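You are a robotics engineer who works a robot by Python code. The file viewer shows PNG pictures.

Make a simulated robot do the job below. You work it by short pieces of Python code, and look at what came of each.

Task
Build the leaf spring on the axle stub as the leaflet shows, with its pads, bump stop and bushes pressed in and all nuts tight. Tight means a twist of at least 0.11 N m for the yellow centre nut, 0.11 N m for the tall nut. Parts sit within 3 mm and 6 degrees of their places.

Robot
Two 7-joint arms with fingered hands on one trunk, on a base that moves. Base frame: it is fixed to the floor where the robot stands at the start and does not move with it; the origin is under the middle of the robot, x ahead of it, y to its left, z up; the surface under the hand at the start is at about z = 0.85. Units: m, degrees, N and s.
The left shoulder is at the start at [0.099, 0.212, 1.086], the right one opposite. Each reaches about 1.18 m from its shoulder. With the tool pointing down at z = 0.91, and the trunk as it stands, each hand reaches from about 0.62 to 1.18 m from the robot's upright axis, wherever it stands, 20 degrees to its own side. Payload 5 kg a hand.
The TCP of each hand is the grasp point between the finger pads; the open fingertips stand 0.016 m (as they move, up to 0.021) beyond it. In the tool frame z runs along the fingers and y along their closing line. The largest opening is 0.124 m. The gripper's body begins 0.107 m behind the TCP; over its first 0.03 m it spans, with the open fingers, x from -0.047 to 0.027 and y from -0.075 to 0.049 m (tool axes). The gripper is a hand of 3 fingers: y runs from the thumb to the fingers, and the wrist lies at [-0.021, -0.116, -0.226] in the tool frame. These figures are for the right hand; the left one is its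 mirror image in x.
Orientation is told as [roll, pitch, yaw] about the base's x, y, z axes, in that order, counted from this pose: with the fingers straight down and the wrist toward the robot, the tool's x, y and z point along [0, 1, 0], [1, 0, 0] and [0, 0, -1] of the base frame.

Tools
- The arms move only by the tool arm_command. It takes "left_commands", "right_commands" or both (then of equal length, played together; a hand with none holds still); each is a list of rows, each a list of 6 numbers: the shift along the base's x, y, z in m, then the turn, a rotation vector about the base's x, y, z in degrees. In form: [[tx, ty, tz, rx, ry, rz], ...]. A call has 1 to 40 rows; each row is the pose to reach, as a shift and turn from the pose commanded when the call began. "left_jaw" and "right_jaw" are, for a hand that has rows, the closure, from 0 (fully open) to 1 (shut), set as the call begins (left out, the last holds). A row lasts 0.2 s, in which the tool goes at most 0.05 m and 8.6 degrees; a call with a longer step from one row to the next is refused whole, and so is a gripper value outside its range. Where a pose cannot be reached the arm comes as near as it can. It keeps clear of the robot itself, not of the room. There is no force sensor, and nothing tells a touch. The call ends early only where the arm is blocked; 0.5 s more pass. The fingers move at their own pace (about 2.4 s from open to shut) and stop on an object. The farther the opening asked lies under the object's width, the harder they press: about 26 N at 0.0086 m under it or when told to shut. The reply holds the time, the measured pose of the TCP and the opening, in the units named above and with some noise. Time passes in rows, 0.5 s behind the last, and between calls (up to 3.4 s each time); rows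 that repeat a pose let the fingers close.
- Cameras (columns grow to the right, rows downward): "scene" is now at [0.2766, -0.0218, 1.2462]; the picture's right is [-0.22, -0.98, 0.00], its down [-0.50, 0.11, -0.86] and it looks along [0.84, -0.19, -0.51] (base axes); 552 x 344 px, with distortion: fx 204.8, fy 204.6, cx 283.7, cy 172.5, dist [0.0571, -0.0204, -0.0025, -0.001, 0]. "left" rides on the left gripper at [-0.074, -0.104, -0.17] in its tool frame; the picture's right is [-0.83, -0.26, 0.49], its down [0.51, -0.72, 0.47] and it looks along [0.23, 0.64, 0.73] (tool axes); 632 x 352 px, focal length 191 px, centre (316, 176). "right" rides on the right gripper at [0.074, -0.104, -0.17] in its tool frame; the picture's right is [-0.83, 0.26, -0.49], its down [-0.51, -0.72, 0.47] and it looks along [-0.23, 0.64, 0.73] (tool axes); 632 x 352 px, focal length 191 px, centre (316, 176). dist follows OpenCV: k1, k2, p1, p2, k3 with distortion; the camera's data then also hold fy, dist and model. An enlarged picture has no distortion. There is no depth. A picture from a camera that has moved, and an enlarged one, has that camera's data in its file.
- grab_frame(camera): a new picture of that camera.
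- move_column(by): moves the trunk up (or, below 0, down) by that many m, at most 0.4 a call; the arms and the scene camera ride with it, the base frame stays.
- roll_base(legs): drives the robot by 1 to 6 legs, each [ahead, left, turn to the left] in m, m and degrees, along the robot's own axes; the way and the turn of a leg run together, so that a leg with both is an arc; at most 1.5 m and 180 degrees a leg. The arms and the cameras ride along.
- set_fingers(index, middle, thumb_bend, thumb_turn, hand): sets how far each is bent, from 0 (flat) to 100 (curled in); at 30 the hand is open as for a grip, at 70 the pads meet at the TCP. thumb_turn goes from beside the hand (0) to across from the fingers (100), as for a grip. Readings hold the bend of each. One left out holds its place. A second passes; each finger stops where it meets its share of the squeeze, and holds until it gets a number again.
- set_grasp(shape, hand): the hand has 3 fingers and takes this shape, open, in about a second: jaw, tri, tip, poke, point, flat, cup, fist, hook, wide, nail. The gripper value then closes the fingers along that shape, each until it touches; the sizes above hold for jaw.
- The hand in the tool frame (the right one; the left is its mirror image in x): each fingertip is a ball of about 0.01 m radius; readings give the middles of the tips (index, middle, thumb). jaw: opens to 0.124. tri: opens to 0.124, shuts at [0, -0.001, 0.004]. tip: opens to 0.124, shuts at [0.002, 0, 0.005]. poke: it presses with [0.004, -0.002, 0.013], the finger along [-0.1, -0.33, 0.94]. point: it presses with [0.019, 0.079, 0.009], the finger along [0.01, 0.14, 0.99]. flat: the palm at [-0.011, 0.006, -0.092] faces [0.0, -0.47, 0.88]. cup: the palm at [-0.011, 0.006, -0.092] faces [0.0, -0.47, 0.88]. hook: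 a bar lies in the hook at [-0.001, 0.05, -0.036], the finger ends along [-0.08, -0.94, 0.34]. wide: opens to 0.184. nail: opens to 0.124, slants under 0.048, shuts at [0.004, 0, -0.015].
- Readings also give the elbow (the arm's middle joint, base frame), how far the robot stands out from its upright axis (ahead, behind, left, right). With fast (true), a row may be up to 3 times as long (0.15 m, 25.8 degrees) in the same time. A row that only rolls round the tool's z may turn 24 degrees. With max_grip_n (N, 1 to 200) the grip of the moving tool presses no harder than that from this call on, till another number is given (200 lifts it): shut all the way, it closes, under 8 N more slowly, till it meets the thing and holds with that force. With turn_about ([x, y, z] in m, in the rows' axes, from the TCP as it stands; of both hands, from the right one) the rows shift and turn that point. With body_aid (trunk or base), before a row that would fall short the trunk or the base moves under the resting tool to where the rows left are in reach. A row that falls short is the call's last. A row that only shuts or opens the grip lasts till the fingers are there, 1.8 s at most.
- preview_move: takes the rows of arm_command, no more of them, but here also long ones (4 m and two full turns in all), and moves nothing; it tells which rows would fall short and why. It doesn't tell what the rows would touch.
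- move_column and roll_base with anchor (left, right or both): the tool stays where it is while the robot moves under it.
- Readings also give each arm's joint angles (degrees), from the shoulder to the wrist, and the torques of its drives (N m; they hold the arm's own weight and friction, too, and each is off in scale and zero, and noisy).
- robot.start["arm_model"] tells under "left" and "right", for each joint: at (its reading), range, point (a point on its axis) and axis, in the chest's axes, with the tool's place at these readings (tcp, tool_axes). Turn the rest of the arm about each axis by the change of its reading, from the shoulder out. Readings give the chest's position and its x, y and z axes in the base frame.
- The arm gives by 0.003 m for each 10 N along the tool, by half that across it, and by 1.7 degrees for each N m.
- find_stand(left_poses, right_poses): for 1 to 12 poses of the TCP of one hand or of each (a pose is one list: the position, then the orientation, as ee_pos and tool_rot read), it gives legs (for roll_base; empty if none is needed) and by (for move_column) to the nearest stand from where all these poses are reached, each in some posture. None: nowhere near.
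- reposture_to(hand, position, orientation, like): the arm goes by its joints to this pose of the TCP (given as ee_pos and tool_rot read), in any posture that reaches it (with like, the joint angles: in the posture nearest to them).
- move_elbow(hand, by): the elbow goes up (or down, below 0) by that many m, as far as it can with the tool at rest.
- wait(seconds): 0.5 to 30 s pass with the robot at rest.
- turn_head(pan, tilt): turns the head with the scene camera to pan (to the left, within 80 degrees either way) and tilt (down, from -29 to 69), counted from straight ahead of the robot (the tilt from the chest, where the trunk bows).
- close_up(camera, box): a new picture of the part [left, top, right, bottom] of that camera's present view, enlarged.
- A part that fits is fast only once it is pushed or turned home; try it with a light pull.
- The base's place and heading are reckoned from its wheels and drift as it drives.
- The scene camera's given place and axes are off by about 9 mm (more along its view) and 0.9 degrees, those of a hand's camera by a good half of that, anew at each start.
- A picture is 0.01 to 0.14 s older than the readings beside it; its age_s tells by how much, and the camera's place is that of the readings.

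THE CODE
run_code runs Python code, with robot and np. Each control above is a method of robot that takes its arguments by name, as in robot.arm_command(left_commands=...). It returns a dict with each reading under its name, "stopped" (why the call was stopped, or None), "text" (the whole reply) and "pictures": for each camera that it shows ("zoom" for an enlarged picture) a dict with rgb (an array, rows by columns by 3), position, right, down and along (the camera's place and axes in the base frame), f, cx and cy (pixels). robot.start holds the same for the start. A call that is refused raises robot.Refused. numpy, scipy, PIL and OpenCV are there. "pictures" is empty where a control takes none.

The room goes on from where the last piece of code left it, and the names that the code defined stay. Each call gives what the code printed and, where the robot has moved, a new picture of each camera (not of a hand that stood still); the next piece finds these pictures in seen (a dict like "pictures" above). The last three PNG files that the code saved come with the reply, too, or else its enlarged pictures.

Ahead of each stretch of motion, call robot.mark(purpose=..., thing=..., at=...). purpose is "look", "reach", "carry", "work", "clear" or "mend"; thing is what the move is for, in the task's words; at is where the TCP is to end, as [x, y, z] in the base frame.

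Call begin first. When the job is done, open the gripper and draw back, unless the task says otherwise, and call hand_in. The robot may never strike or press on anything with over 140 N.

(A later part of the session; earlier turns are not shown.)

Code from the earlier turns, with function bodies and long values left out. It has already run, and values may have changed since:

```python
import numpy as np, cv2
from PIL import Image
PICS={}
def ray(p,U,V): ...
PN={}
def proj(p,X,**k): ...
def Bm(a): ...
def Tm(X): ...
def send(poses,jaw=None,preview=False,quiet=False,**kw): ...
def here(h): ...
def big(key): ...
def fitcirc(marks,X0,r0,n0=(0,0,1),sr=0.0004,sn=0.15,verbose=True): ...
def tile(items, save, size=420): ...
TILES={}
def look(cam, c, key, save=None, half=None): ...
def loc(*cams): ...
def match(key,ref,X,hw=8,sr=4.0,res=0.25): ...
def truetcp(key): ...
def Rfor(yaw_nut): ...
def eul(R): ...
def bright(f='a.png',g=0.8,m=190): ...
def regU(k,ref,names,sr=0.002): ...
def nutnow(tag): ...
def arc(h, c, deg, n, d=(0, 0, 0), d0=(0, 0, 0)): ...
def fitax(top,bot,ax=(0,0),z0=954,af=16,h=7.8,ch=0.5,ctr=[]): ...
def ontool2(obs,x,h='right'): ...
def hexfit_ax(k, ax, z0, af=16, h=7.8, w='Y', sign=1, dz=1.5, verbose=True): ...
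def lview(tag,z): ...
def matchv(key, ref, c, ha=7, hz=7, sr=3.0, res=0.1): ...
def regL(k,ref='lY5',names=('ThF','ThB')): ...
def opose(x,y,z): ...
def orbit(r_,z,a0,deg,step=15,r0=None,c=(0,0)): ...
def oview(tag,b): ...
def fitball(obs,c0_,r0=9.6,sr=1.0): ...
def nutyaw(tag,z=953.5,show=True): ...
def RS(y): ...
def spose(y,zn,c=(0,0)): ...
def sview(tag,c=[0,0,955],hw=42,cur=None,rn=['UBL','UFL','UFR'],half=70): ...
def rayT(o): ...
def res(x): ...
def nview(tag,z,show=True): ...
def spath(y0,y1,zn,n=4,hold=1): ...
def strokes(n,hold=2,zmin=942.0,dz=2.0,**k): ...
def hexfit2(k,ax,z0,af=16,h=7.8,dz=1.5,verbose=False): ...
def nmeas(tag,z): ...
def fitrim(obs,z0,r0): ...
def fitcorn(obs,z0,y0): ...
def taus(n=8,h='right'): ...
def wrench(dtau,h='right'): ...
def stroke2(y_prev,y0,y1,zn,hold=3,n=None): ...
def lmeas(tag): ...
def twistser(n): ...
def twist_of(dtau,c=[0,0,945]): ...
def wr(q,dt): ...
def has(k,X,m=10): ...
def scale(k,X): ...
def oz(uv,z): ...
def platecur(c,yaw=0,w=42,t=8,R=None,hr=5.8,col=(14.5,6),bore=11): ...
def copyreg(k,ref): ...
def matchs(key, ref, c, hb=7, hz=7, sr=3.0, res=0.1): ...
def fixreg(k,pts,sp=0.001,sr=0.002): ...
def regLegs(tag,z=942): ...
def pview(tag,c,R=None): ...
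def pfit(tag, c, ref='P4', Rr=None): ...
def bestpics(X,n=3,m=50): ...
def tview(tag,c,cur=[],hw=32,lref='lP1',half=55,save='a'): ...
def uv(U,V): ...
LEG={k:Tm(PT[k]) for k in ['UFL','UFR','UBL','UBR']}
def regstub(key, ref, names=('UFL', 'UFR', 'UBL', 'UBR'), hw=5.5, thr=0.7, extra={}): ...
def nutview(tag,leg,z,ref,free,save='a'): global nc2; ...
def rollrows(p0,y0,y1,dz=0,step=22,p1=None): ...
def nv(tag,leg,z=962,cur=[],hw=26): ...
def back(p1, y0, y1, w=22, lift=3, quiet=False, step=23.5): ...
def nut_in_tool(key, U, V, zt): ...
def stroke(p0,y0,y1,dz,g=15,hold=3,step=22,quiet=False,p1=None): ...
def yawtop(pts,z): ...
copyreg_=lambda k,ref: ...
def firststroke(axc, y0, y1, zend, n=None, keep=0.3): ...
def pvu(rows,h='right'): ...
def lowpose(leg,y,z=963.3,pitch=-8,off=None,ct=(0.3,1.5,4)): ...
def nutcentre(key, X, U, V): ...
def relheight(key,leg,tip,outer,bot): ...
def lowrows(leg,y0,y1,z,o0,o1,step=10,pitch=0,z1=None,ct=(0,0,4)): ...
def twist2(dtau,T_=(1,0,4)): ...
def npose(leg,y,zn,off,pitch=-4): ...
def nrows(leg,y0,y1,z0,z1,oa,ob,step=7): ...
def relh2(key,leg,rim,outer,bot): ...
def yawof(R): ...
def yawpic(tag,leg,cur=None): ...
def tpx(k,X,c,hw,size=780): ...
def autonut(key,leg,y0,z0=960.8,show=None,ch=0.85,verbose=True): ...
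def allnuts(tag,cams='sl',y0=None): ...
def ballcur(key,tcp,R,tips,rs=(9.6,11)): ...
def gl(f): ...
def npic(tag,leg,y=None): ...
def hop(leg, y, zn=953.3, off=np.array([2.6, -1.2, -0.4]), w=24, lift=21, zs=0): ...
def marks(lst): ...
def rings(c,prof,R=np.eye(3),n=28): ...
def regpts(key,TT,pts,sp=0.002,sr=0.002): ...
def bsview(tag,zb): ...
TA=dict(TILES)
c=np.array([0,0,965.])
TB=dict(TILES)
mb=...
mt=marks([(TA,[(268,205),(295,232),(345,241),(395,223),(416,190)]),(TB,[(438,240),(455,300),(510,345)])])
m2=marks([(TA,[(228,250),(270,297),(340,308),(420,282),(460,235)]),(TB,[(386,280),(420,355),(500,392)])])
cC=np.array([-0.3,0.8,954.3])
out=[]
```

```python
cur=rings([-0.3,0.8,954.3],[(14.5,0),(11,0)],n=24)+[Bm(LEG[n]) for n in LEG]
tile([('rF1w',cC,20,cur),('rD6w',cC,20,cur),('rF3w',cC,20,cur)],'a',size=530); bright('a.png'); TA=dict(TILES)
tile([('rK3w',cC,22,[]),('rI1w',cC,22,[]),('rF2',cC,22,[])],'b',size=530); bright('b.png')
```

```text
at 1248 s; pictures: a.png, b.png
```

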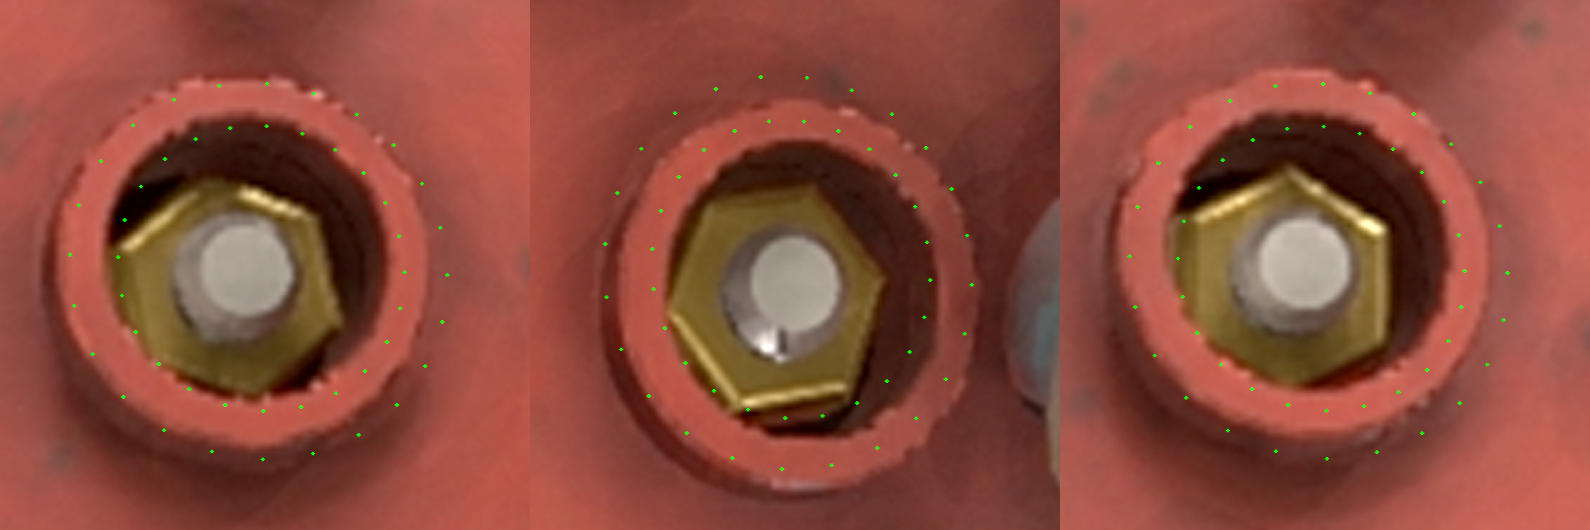

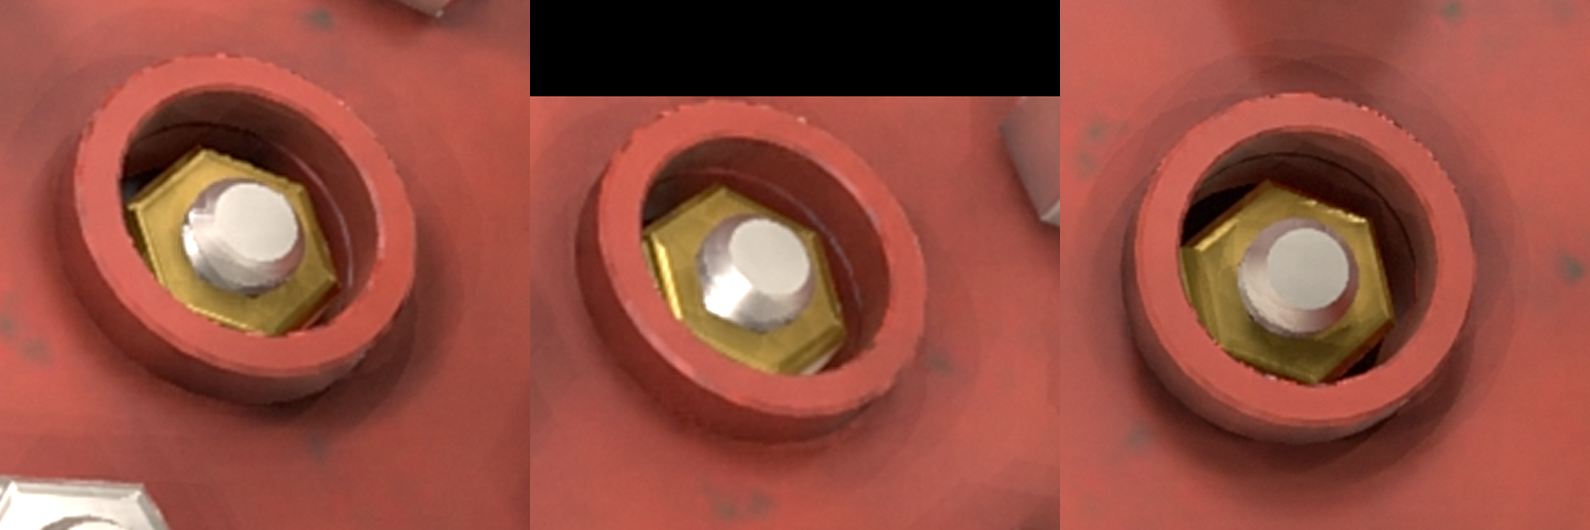

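```python
mi=marks([(TA,[(103,255),(150,148),(240,116),(340,155),(388,260),(345,365),(250,398),(140,345),(667,290),(705,180),(785,139),(890,185),(940,300),(905,400),(815,436),(710,385),(1163,250),(1205,148),(1300,113),(1400,150),(1447,255),(1405,350),(1310,386),(1205,345)])])
cc,_=fitcirc(mi,[0,0,954.3],11,sr=0.0005,sn=0.001)
for k in mi: 
    P3=[]
    for u,v in mi[k]:
        C_,d_=ray(k,u,v); P3.append(Tm(C_+d_*(0.9543-C_[2])/d_[2])[:2])
    P3=np.array(P3); A_=np.c_[2*P3,np.ones(len(P3))]; s_=np.linalg.lstsq(A_,(P3**2).sum(1),rcond=None)[0]; print(k,s_[:2].round(2),np.sqrt(s_[2]+s_[:2]@s_[:2]).round(2))
print(LEG, np.mean([LEG[n] for n in LEG],0))
```

```text
circle [ -0.7  -1.  952.8] r 10.9 normal [ 0. -0.  1.] max res mm 0.54
rF1w [-0.05 -0.61] 10.91
rD6w [-1.31 -0.62] 10.82
rF3w [ 0.1  -1.04] 10.77
{'UFL': array([-28.0663,  28.2328, 965.9663]), 'UFR': array([-27.9602, -28.1697, 966.0483]), 'UBL': array([ 28.227 ,  28.3925, 965.9809]), 'UBR': array([ 28.1915, -27.8442, 966.3015])} [  0.098    0.1529 966.0743]
at 1248 s; pictures: none, as the robot has not moved
```

```python
robot.mark(purpose='mend',thing='bump stop',at=list(Bm([-1.9,0.4,972])))
q=np.array([-1.9,0.4,982.0]); p,R=here('right')
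send({'right':[(Bm([p[0],p[1],979]),R),(Bm([p[0],p[1]-0.5,982]),R),(Bm(q),R)]})
CC=np.array([-0.5,-0.75])
def bsview(tag,zb,c0=None):
    c=np.array([0,0,962.]); c0=CC if c0 is None else c0
    look('scene',c,'s'+tag,half=34); look('left',c,'l'+tag,half=44); copyreg('l'+tag,'lL4'); loc('scene')
    look('right',[0,0,960],'r'+tag,half=62); regstub('r'+tag,'rL4w',names=('UFL','UFR'))
    pts=[(LEG[n],np.array(m[0])) for n in ('UFL','UFR') for m in [match('s'+tag,'sL4',Bm(LEG[n]),hw=7)] if m and m[1]>0.7]
    if pts: fixreg('s'+tag,pts,sp=0.002,sr=0.002)
    pts=[(LEG[n],np.array(m[0])) for n in ('UFL','UBL') for m in [match('l'+tag,'lL4',Bm(LEG[n]),hw=7)] if m and m[1]>0.7]
    if pts: fixreg('l'+tag,pts,sp=0.001,sr=0.002)
    cur=rings([c0[0],c0[1],zb],[(19.8,0),(12.6,36),(8,40.3)])
    tile([('r'+tag,c+[0,0,8],36,cur)],'b',size=790); bright('b.png'); global TB,TA; TB=dict(TILES)
    tile([('s'+tag,c+[0,0,5],36,cur),('l'+tag,c,36,cur)],'a',size=790); bright('a.png'); TA=dict(TILES)
bsview('L6',955.4)
```

```text
clock 1248.8 stopped None
right T [ -3.4  -0.4 983. ] rpy [ 0.   0.  90.3] w 0.026 tri bend [61.0, 64.0, 60.0, 100.0] 
   tips [[0.0128, 0.0236, 0.005], [-0.013, 0.0198, 0.0045], [-0.0001, -0.0265, 0.0041]] 
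   q [132.2, 42.1, -77.9, 119.6, 109.1, -65.3, -12.8] tau [32.02, -0.29, 15.73, -3.55, 0.36, 1.25, 0.1] elbow [-0.102 -0.528  1.112]
autoreg [('scene', 17)]
regstub 3 res [0.8, 0.6, 28.7] true TCP [ -0.7  -0.9 982.2] cmd [ -1.9   0.4 982. ]
at 1249 s; pictures: scene, b.png, a.png
```

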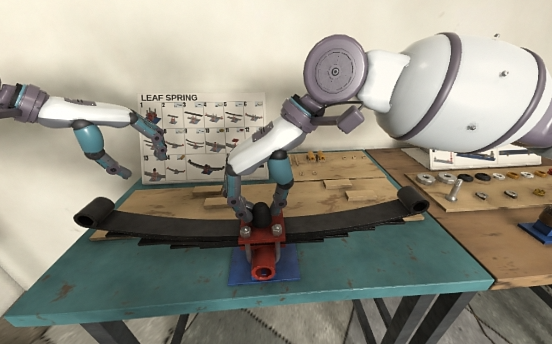

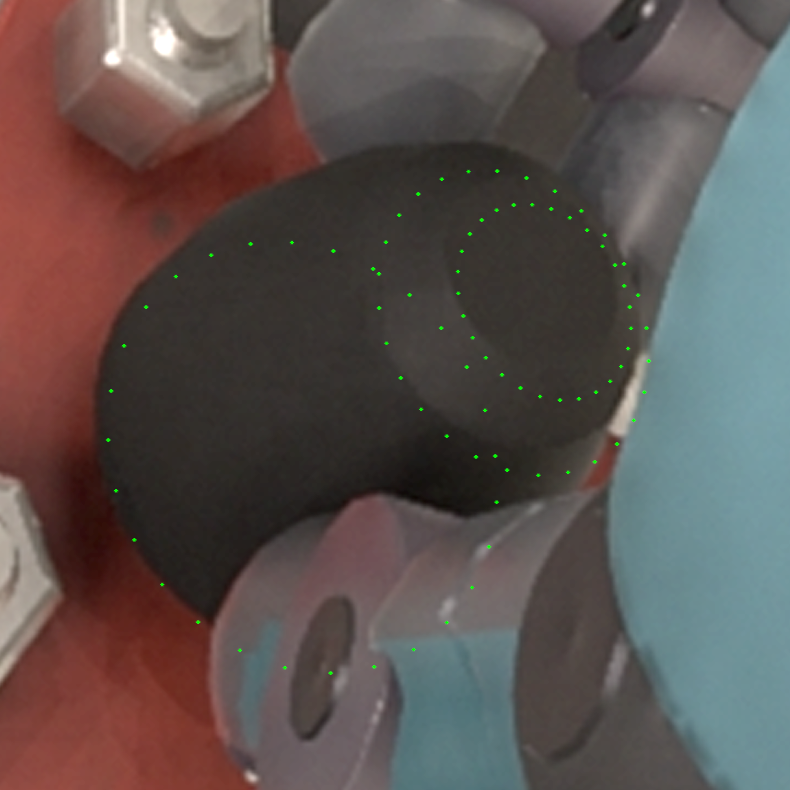

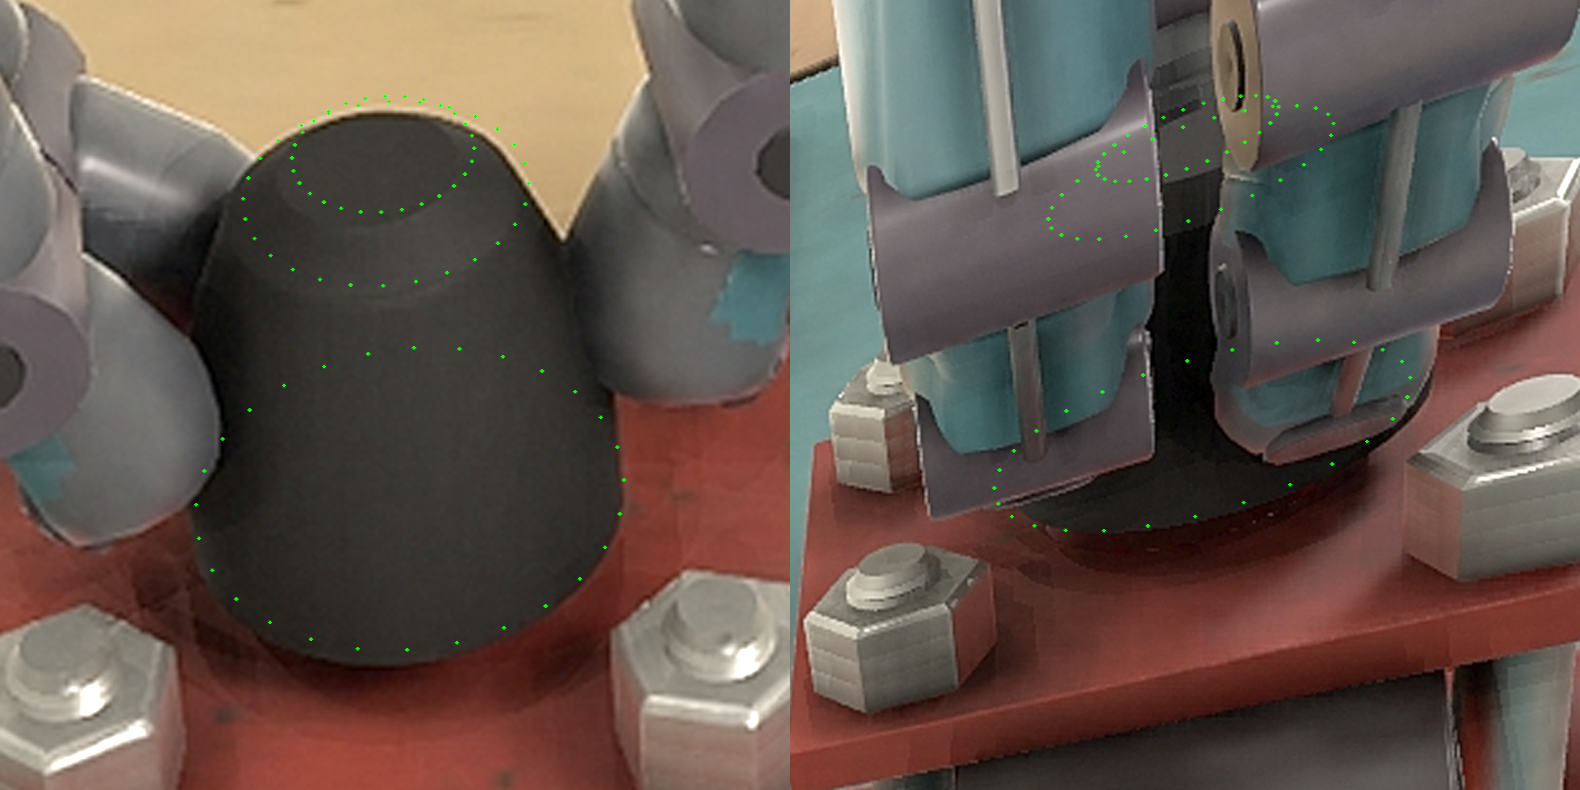

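```python
def reg2(key,ref,names,sp=0.002):
    pts=[(LEG[n],np.array(m[0])) for n in names for m in [match(key,ref,Bm(LEG[n]),hw=7)] if m and m[1]>0.7]
    fixreg(key,pts,sp=sp,sr=0.002); return [round(float(np.linalg.norm(proj(key,Bm(X))-u)),1) for X,u in pts]
print(reg2('rL6','rL4w',('UFL','UFR')),truetcp('rL6').round(1))
mb=marks([(TA,[(193,560),(215,600),(290,652),(380,667),(480,648),(560,603),(605,555),(1030,518),(1110,535),(1200,529),(1300,498),(1370,455),(1425,400)]),(TB,[(96,410),(112,510),(160,585),(205,622)])])
cb,nb_=fitcirc(mb,[0,0,955],19.8,sr=0.0003,sn=0.02)
mt=marks([(TA,[(278,180),(305,213),(365,225),(425,207),(459,165)]),(TB,[(446,260),(465,320),(520,365)])])
ct,_=fitcirc(mt,[0,0,995],8,sr=0.0003,sn=0.01)
m2=marks([(TA,[(232,235),(280,285),(370,302),(450,280),(505,225)]),(TB,[(376,290),(410,380),(500,440),(570,440)])])
c2,_=fitcirc(m2,[0,0,991],12.7,sr=0.0003,sn=0.01)
```

```text
[0.2, 0.2] [ -0.6  -0.9 982. ]
circle [ -2.1  -0.4 954.8] r 19.7 normal [0.006 0.037 0.999] max res mm 0.48
circle [ -2.3   0.5 995.9] r 7.9 normal [-0.     0.001  1.   ] max res mm 0.07
circle [ -1.7   0.8 990.7] r 12.3 normal [-0.003  0.     1.   ] max res mm 0.32
at 1249 s; pictures: none, as the robot has not moved
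```

```python
robot.mark(purpose='work',thing='bump stop',at=list(Bm([0.3,-0.3,972])))
q=np.array([0.0,-0.1,982.0])
send({'right':[(Bm(q+d_),R) for d_ in ([0,0,0.3],[0,0,0],[0,0,-1.2],[0.1,-0.1,-2.4],[0.2,-0.3,-3.6])]})
bsview('L7',951.3); print(reg2('rL7','rL4w',('UFL','UFR')),truetcp('rL7').round(1))
```

```text
clock 1250.1 stopped None
right T [ -0.4  -0.6 979.3] rpy [-0.1 -0.1 90.2] w 0.0261 tri bend [61.0, 64.0, 60.0, 100.0] 
   tips [[0.0118, 0.0229, 0.0054], [-0.013, 0.0198, 0.0045], [-0.0011, -0.0273, 0.0042]] 
   q [131.8, 42.3, -77.9, 119.4, 108.9, -65.2, -13.2] tau [30.87, 0.62, 14.59, -3.69, 0.46, 0.34, 0.13] elbow [-0.099 -0.532  1.109]
autoreg [('scene', 15)]
regstub 3 res [0.7, 0.7, 18.1] true TCP [  2.3  -2.2 980.2] cmd [  0.2  -0.4 978.4]
[0.1, 0.1] [  2.4  -2.2 979.9]
at 1250 s; pictures: scene, b.png, a.png
```

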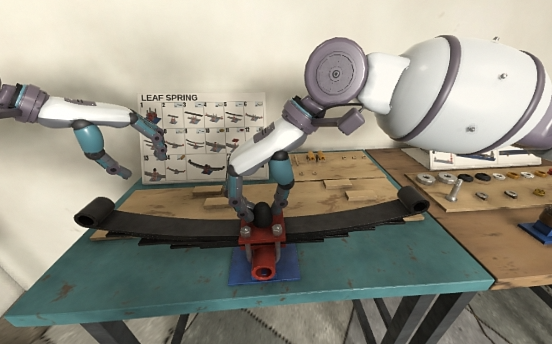

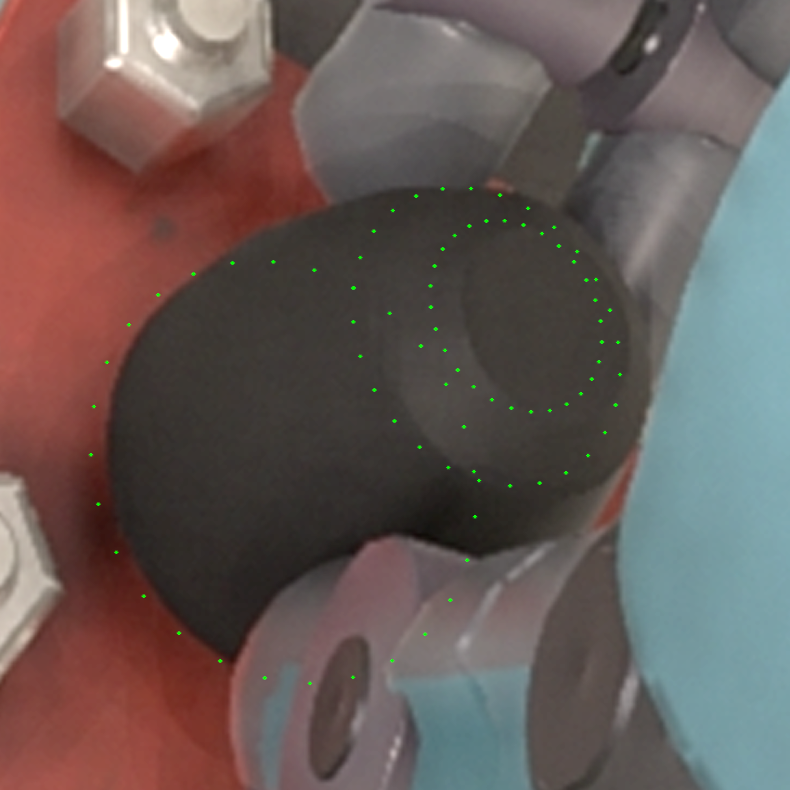

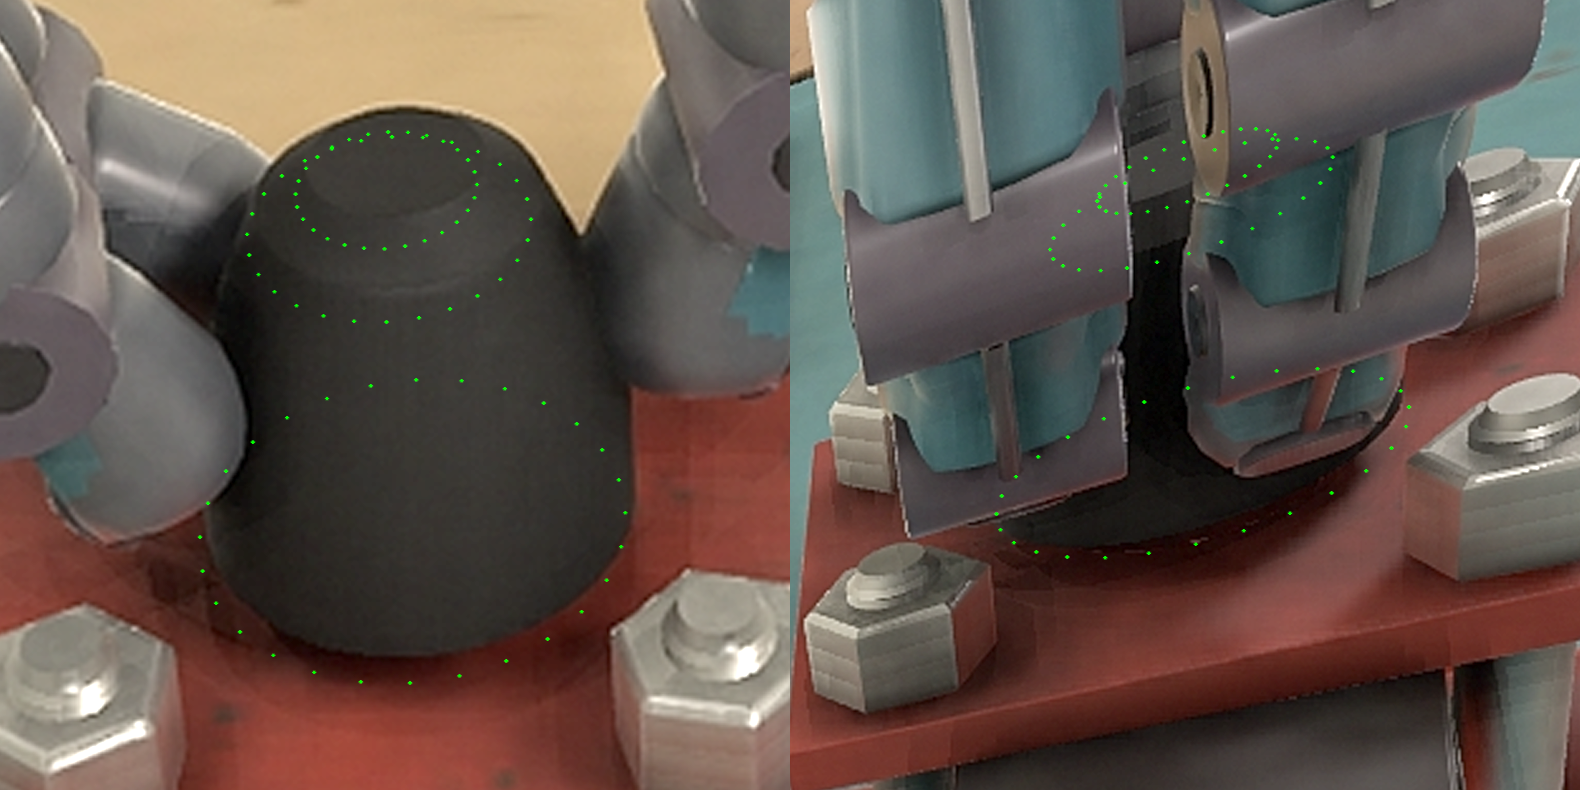

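```python
mb=marks([(TA,[(208,550),(235,598),(310,644),(400,657),(490,637),(570,595),(615,548),(1010,527),(1090,545),(1180,537),(1280,507),(1350,463),(1398,410)]),(TB,[(108,440),(122,535),(170,612),(228,657)])])
cb,nb_=fitcirc(mb,[0,0,953],19.8,sr=0.0003,sn=0.02)
mt=marks([(TA,[(300,168),(328,203),(388,215),(448,197),(481,155)]),(TB,[(464,310),(485,370),(540,415)])])
ct,_=fitcirc(mt,[0,0,993],8,sr=0.0003,sn=0.01)
m2=marks([(TA,[(255,225),(303,276),(392,292),(472,270),(527,215)]),(TB,[(394,335),(428,425),(515,485),(585,485)])])
c2,_=fitcirc(m2,[0,0,989],12.7,sr=0.0003,sn=0.01)
Image.fromarray(big('leafS')[450:640,140:300]).resize((800,950),Image.BICUBIC).save('a.png')
print(bestpics(np.array([0,0,0])+[313,330,880],n=6))
```

```text
circle [  0.1  -1.6 953.7] r 19.8 normal [0.01  0.049 0.999] max res mm 0.64
circle [  1.6  -1.2 993.6] r 8.0 normal [ 0. -0.  1.] max res mm 0.1
circle [  1.8  -0.9 988.6] r 12.3 normal [-0.002  0.001  1.   ] max res mm 0.33
[(3.3, 's77a'), (3.3, 's76a'), (3.3, 's75c'), (3.2, 't2'), (2.8, 'l43'), (2.5, 'h4')]
at 1250 s; pictures: a.png
```

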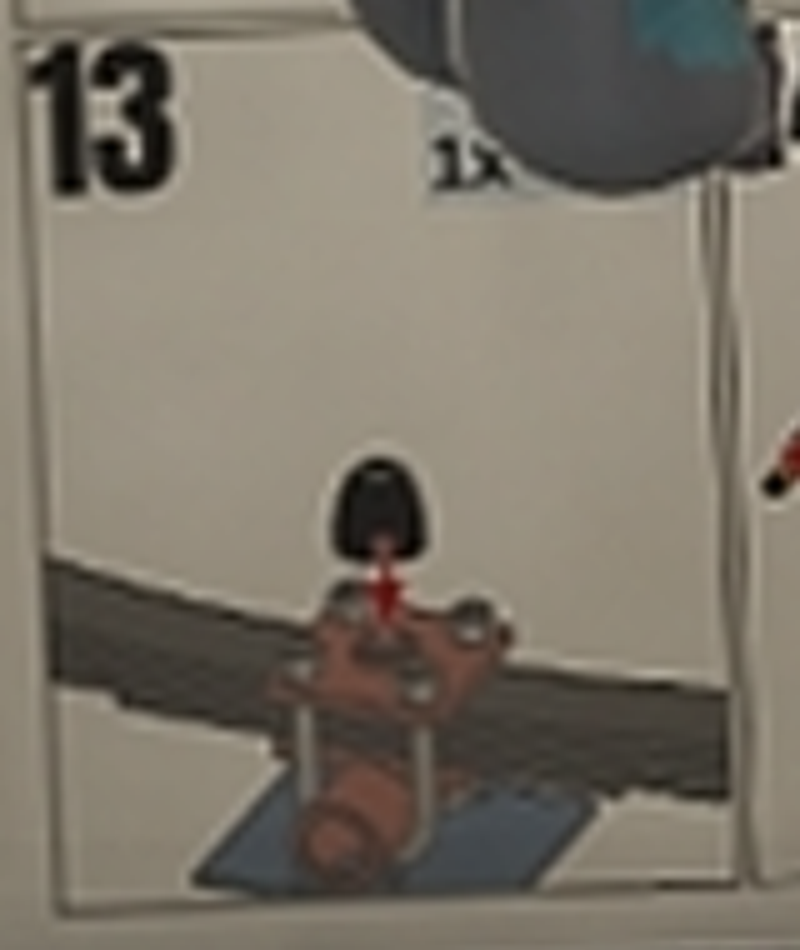

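```python
p,R=here('right')
send({'right':[(Bm(p+np.array([-1.9,1.1,-0.6])*t),R) for t in (0.25,0.5,0.75,1,1)]})
bsview('L8',951.3); print(reg2('rL8','rL4w',('UFL','UFR')),truetcp('rL8').round(1))
```

```text
clock 1251.2 stopped None
right T [ -1.4  -0.1 977.4] rpy [ 0.   0.  90.2] w 0.0259 tri bend [61.0, 64.0, 60.0, 100.0] 
   tips [[0.0128, 0.0228, 0.0054], [-0.013, 0.0198, 0.0045], [-0.0007, -0.026, 0.0043]] 
   q [131.7, 42.3, -78.0, 119.6, 108.7, -65.1, -13.0] tau [33.99, 0.24, 15.72, -3.05, 0.77, 0.92, 0.03] elbow [-0.099 -0.532  1.109]
autoreg [('scene', 18)]
regstub 3 res [0.8, 0.8, 16.9] true TCP [  1.1  -1.8 977.5] cmd [ -1.7   0.7 977.8]
[0.1, 0.1] [  1.1  -2.  977.5]
at 1251 s; pictures: scene, b.png, a.png
```

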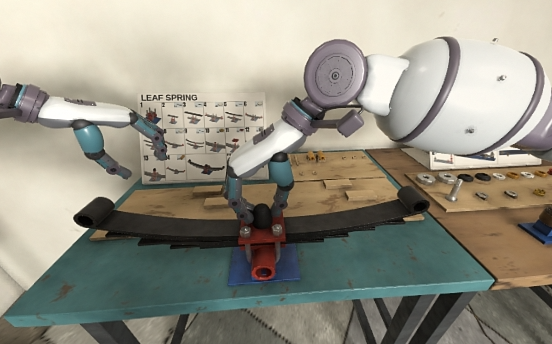

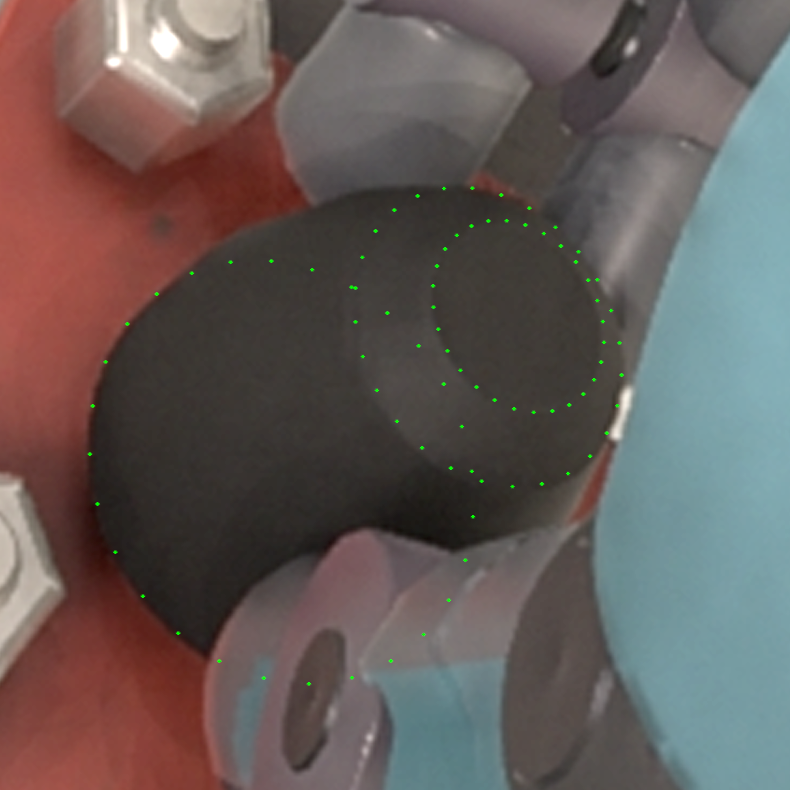

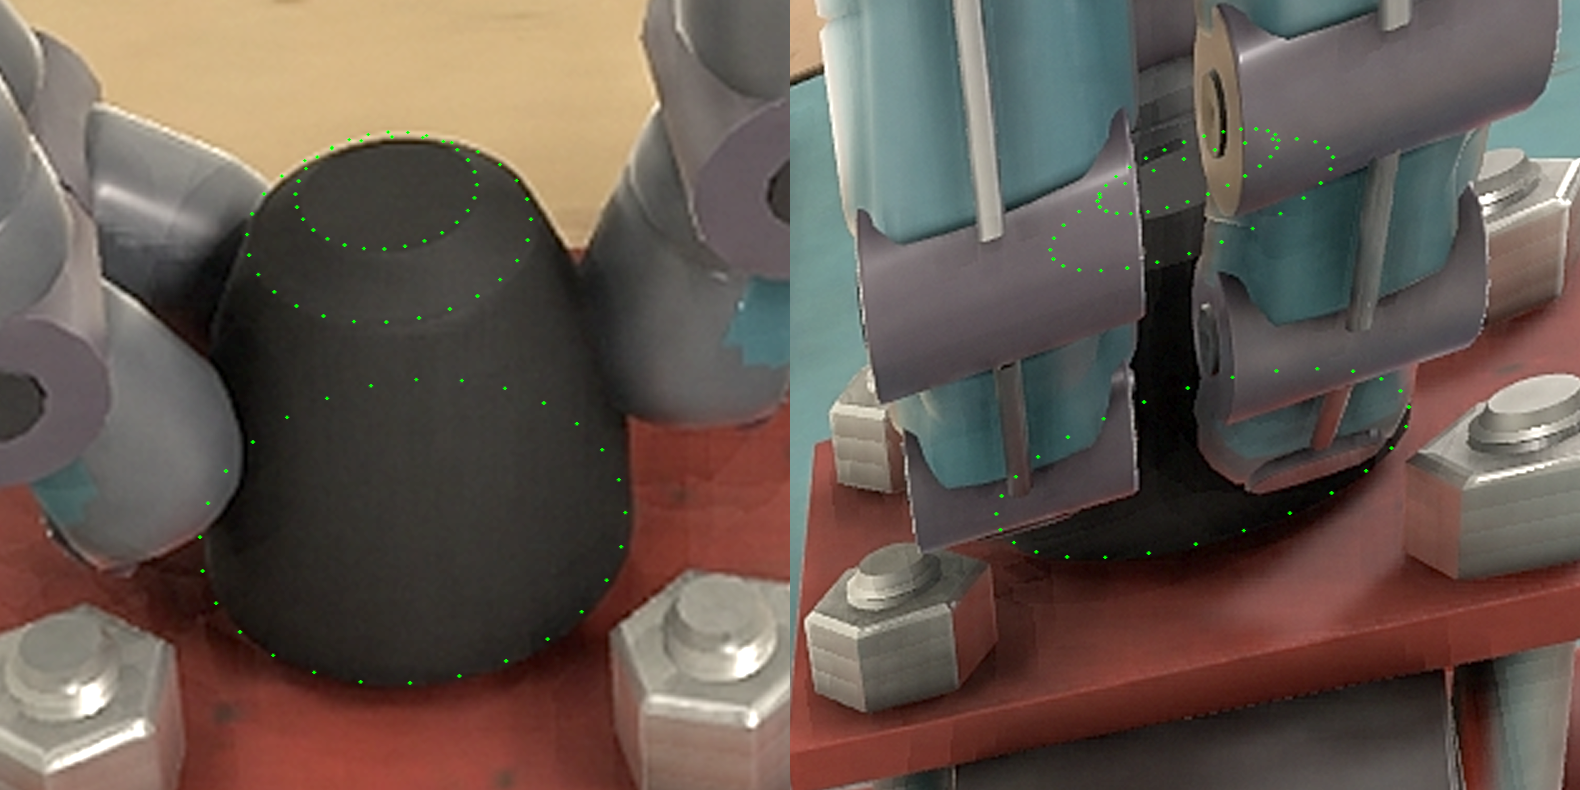

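```python
q0=np.array([-1.0,0.2,977.5])
rows=[(Bm(q0),R)]+[(Bm(q0+[0.5*max(0,z-3),-0.45*max(0,z-3),-z]),R) for z in (1.5,3,5,7,9,10,10)]
send({'right':rows},{'right':1.0},max_grip_n=22)
bsview('L9',948.2); print(reg2('rL9','rL4w',('UFL','UFR')),truetcp('rL9').round(1))
```

```text
!! right err 0.0093 None clock: 1253.0
left_ee_pos: [0.9022, 0.1963, 1.0165]
left_tool_rot: [0.0, -15.2, -72.9]
left_gripper_width: 0.0568
left_shape: jaw
left_bend: [51.0, 52.0, 50.0, 100.0]
left_fingertips: [[-0.0089, 0.0384, 0.0045], [0.0162, 0.0363, 0.0048], [-0.0001, -0.039, 0.0032]]
left_joint angles: [-21.1, 105.6, 69.2, 110.4, 116.8, -46.3, -19.7]
left_joint torques: [25.89, 14.2, 15.69, -2.17, 0.58, 1.41, 0.2]
le
clock 1253.0 stopped None
right T [ -1.5   0.5 975.2] rpy [-0.1 -0.6 90.5] w 0.0247 tri bend [61.0, 64.0, 61.0, 100.0] 
   tips [[0.0127, 0.0218, 0.005], [-0.013, 0.0198, 0.0045], [0.0007, -0.0256, 0.0028]] 
   q [131.7, 42.7, -78.7, 119.6, 109.0, -64.1, -14.1] tau [26.34, 3.1, 7.94, -5.81, -1.68, -1.67, -0.27] elbow [-0.106 -0.534  1.11 ]
autoreg [('scene', 20)]
regstub 2 res [0.3, 0.2] true TCP [  2.   -2.1 974.4] cmd [  2.5  -3.  967.5]
[0.1, 0.1] [  2.1  -2.2 974.5]
at 1253 s; pictures: scene, b.png, a.png
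```

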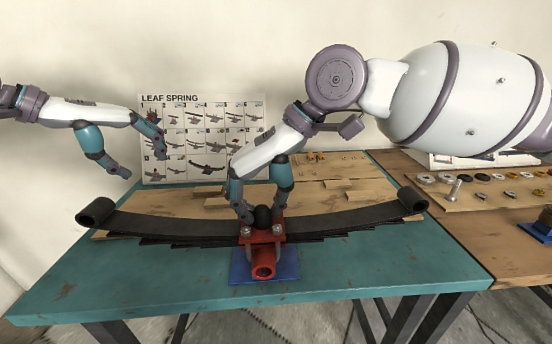

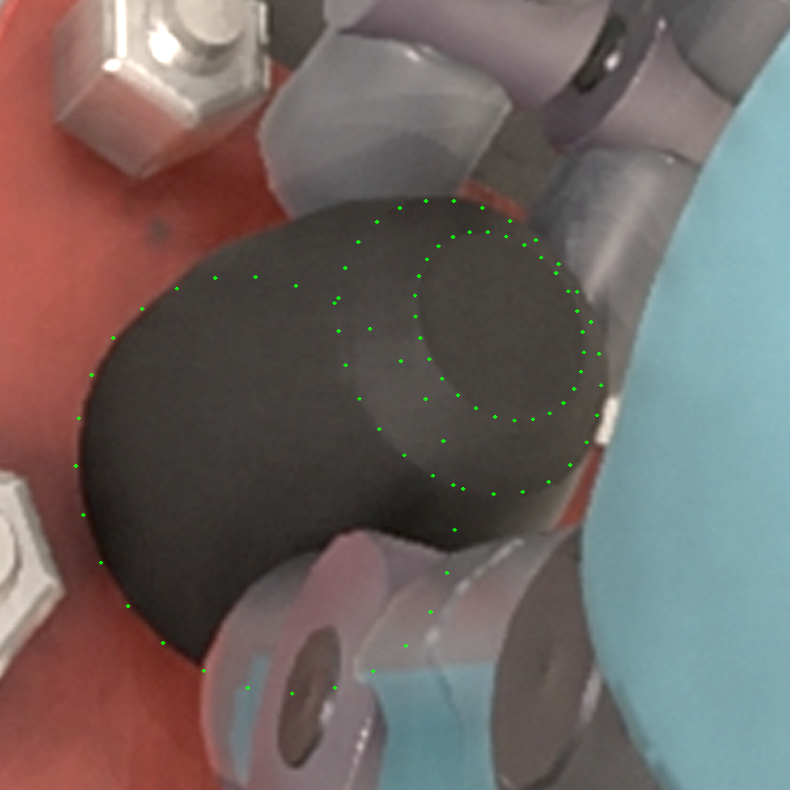

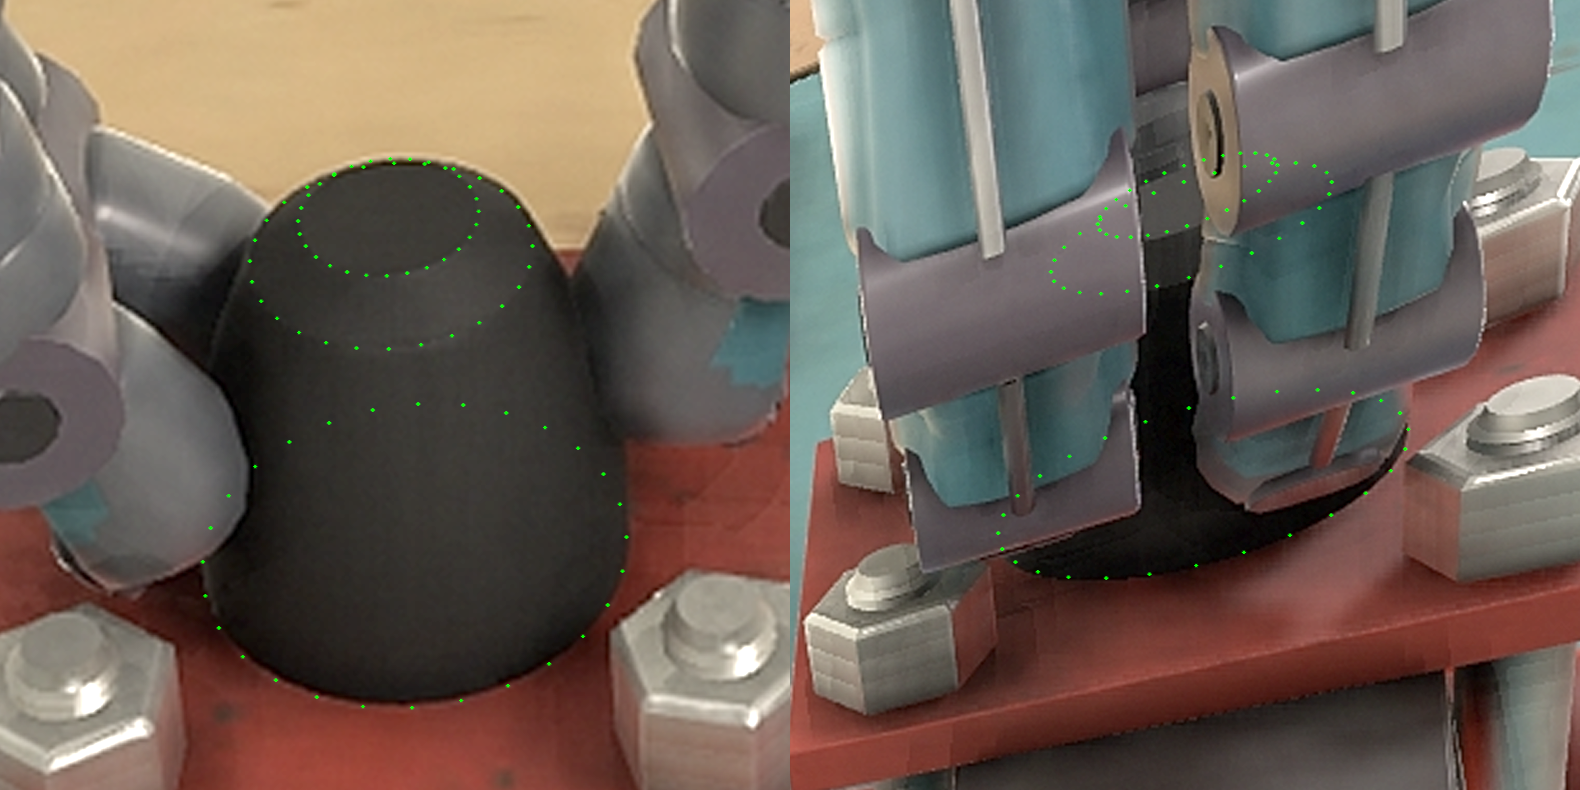

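```python
rows=[(Bm(x_),R) for x_ in ([1.0,-1.6,970.5],[-0.5,-0.3,973.5],[-1.4,0.5,975.8],[-2.0,1.1,977.3],[-2.0,1.1,977.3])]
send({'right':rows})
bsview('L10',948.2); print(reg2('rL10','rL4w',('UFL','UFR')),truetcp('rL10').round(1))
```

```text
clock 1254.1 stopped None
right T [ -1.2   0.3 974.4] rpy [-0.1 -0.2 90.1] w 0.0238 tri bend [62.0, 64.0, 61.0, 100.0] 
   tips [[0.0127, 0.0218, 0.005], [-0.0122, 0.019, 0.0045], [-0.001, -0.0263, 0.0048]] 
   q [132.0, 42.3, -78.6, 119.8, 108.6, -64.5, -12.9] tau [34.58, -1.88, 17.4, -2.51, 0.84, 1.64, 0.28] elbow [-0.102 -0.529  1.11 ]
autoreg [('scene', 13)]
regstub 3 res [0.7, 0.7, 22.5] true TCP [  1.5  -1.3 975.5] cmd [ -2.    1.1 977.3]
[0.1, 0.1] [  1.6  -1.3 975.3]
at 1254 s; pictures: scene, b.png, a.png
```

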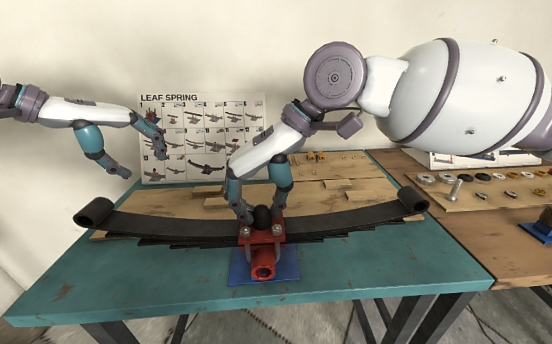

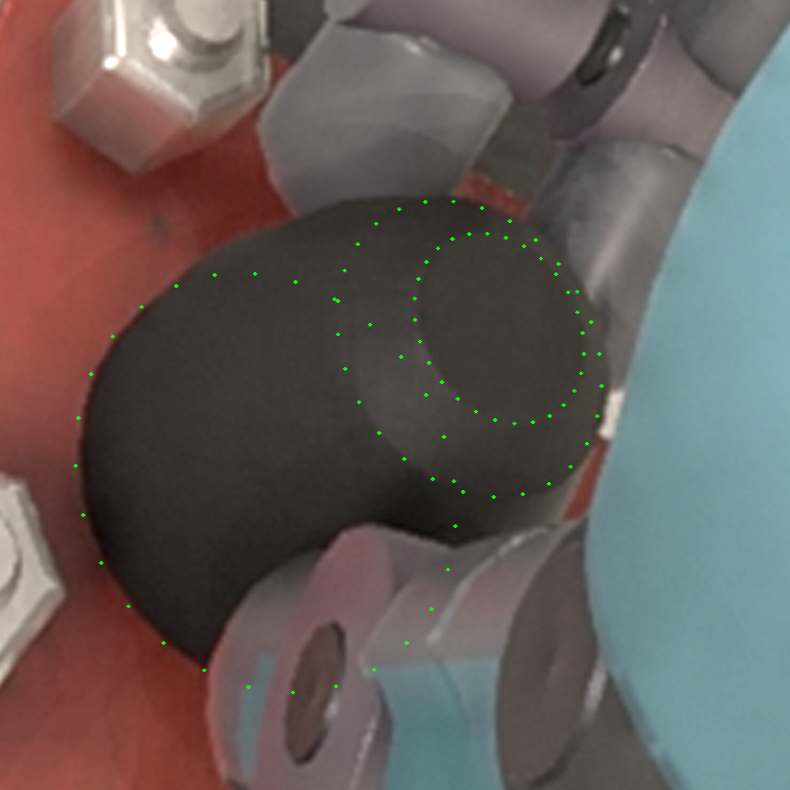

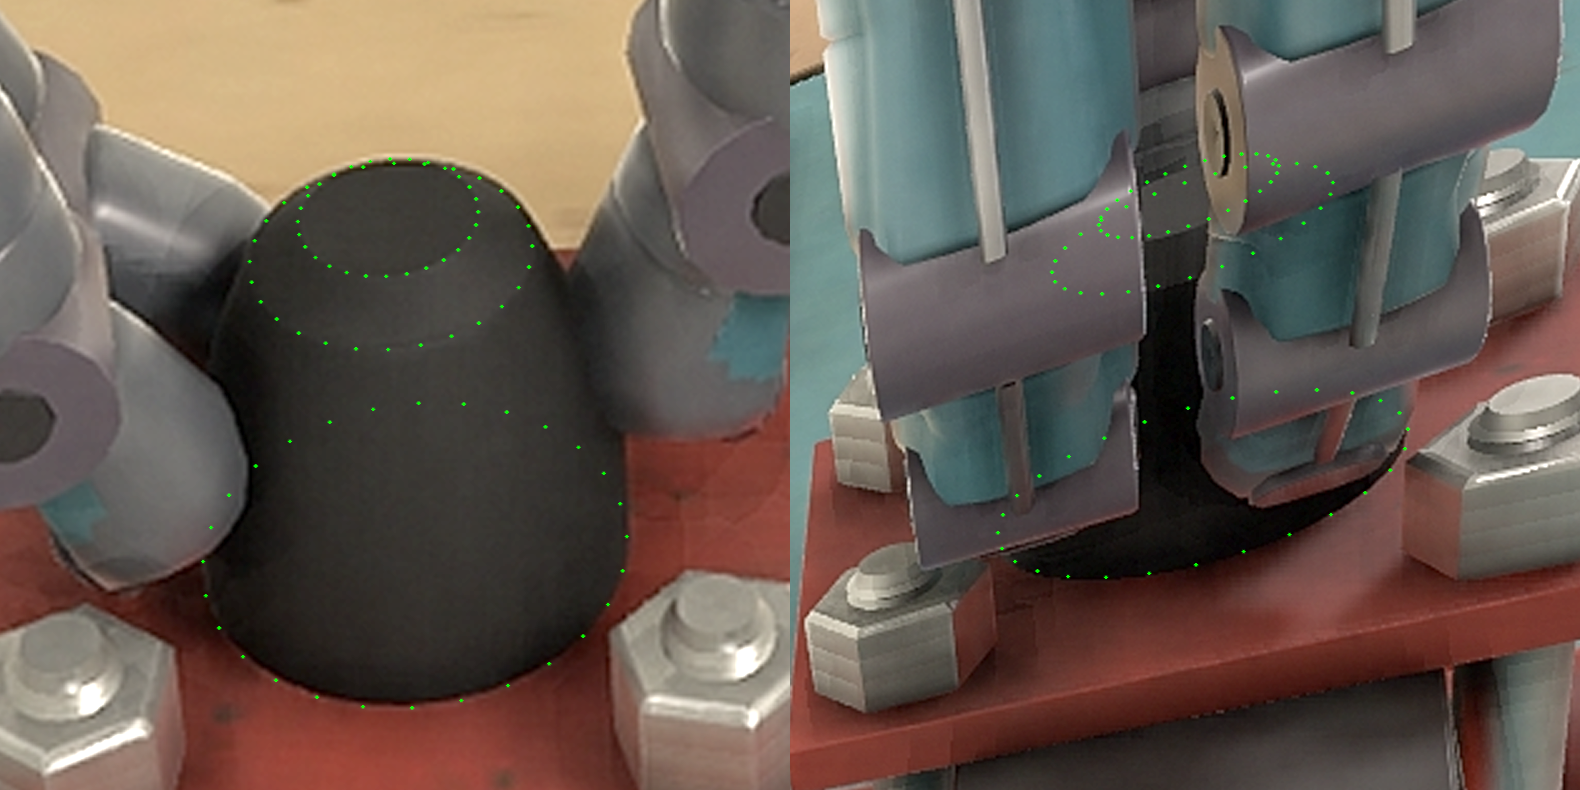

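```python
rows=[(Bm(x_),R) for x_ in ([-1.8,1.0,978.3],[-1.8,1.0,979.2])]
send({'right':rows})
bsview('L11',948.2); print(reg2('rL11','rL4w',('UFL','UFR')),truetcp('rL11').round(1))
```

```text
clock 1254.7 stopped None
right T [ -0.9   0.2 974.6] rpy [ 0.  -0.2 90.1] w 0.0236 tri bend [62.0, 64.0, 61.0, 100.0] 
   tips [[0.0127, 0.0218, 0.005], [-0.0122, 0.019, 0.0045], [-0.001, -0.0263, 0.0048]] 
   q [132.0, 42.4, -78.6, 119.8, 108.7, -64.6, -13.0] tau [37.08, -1.6, 19.01, -4.62, 0.73, 2.03, 0.24] elbow [-0.102 -0.529  1.11 ]
autoreg [('scene', 16)]
regstub 3 res [0.7, 0.7, 21.5] true TCP [  1.5  -1.2 975.6] cmd [ -1.8   1.  979.2]
[0.2, 0.2] [  1.6  -1.3 975.4]
at 1255 s; pictures: scene, b.png, a.png
```

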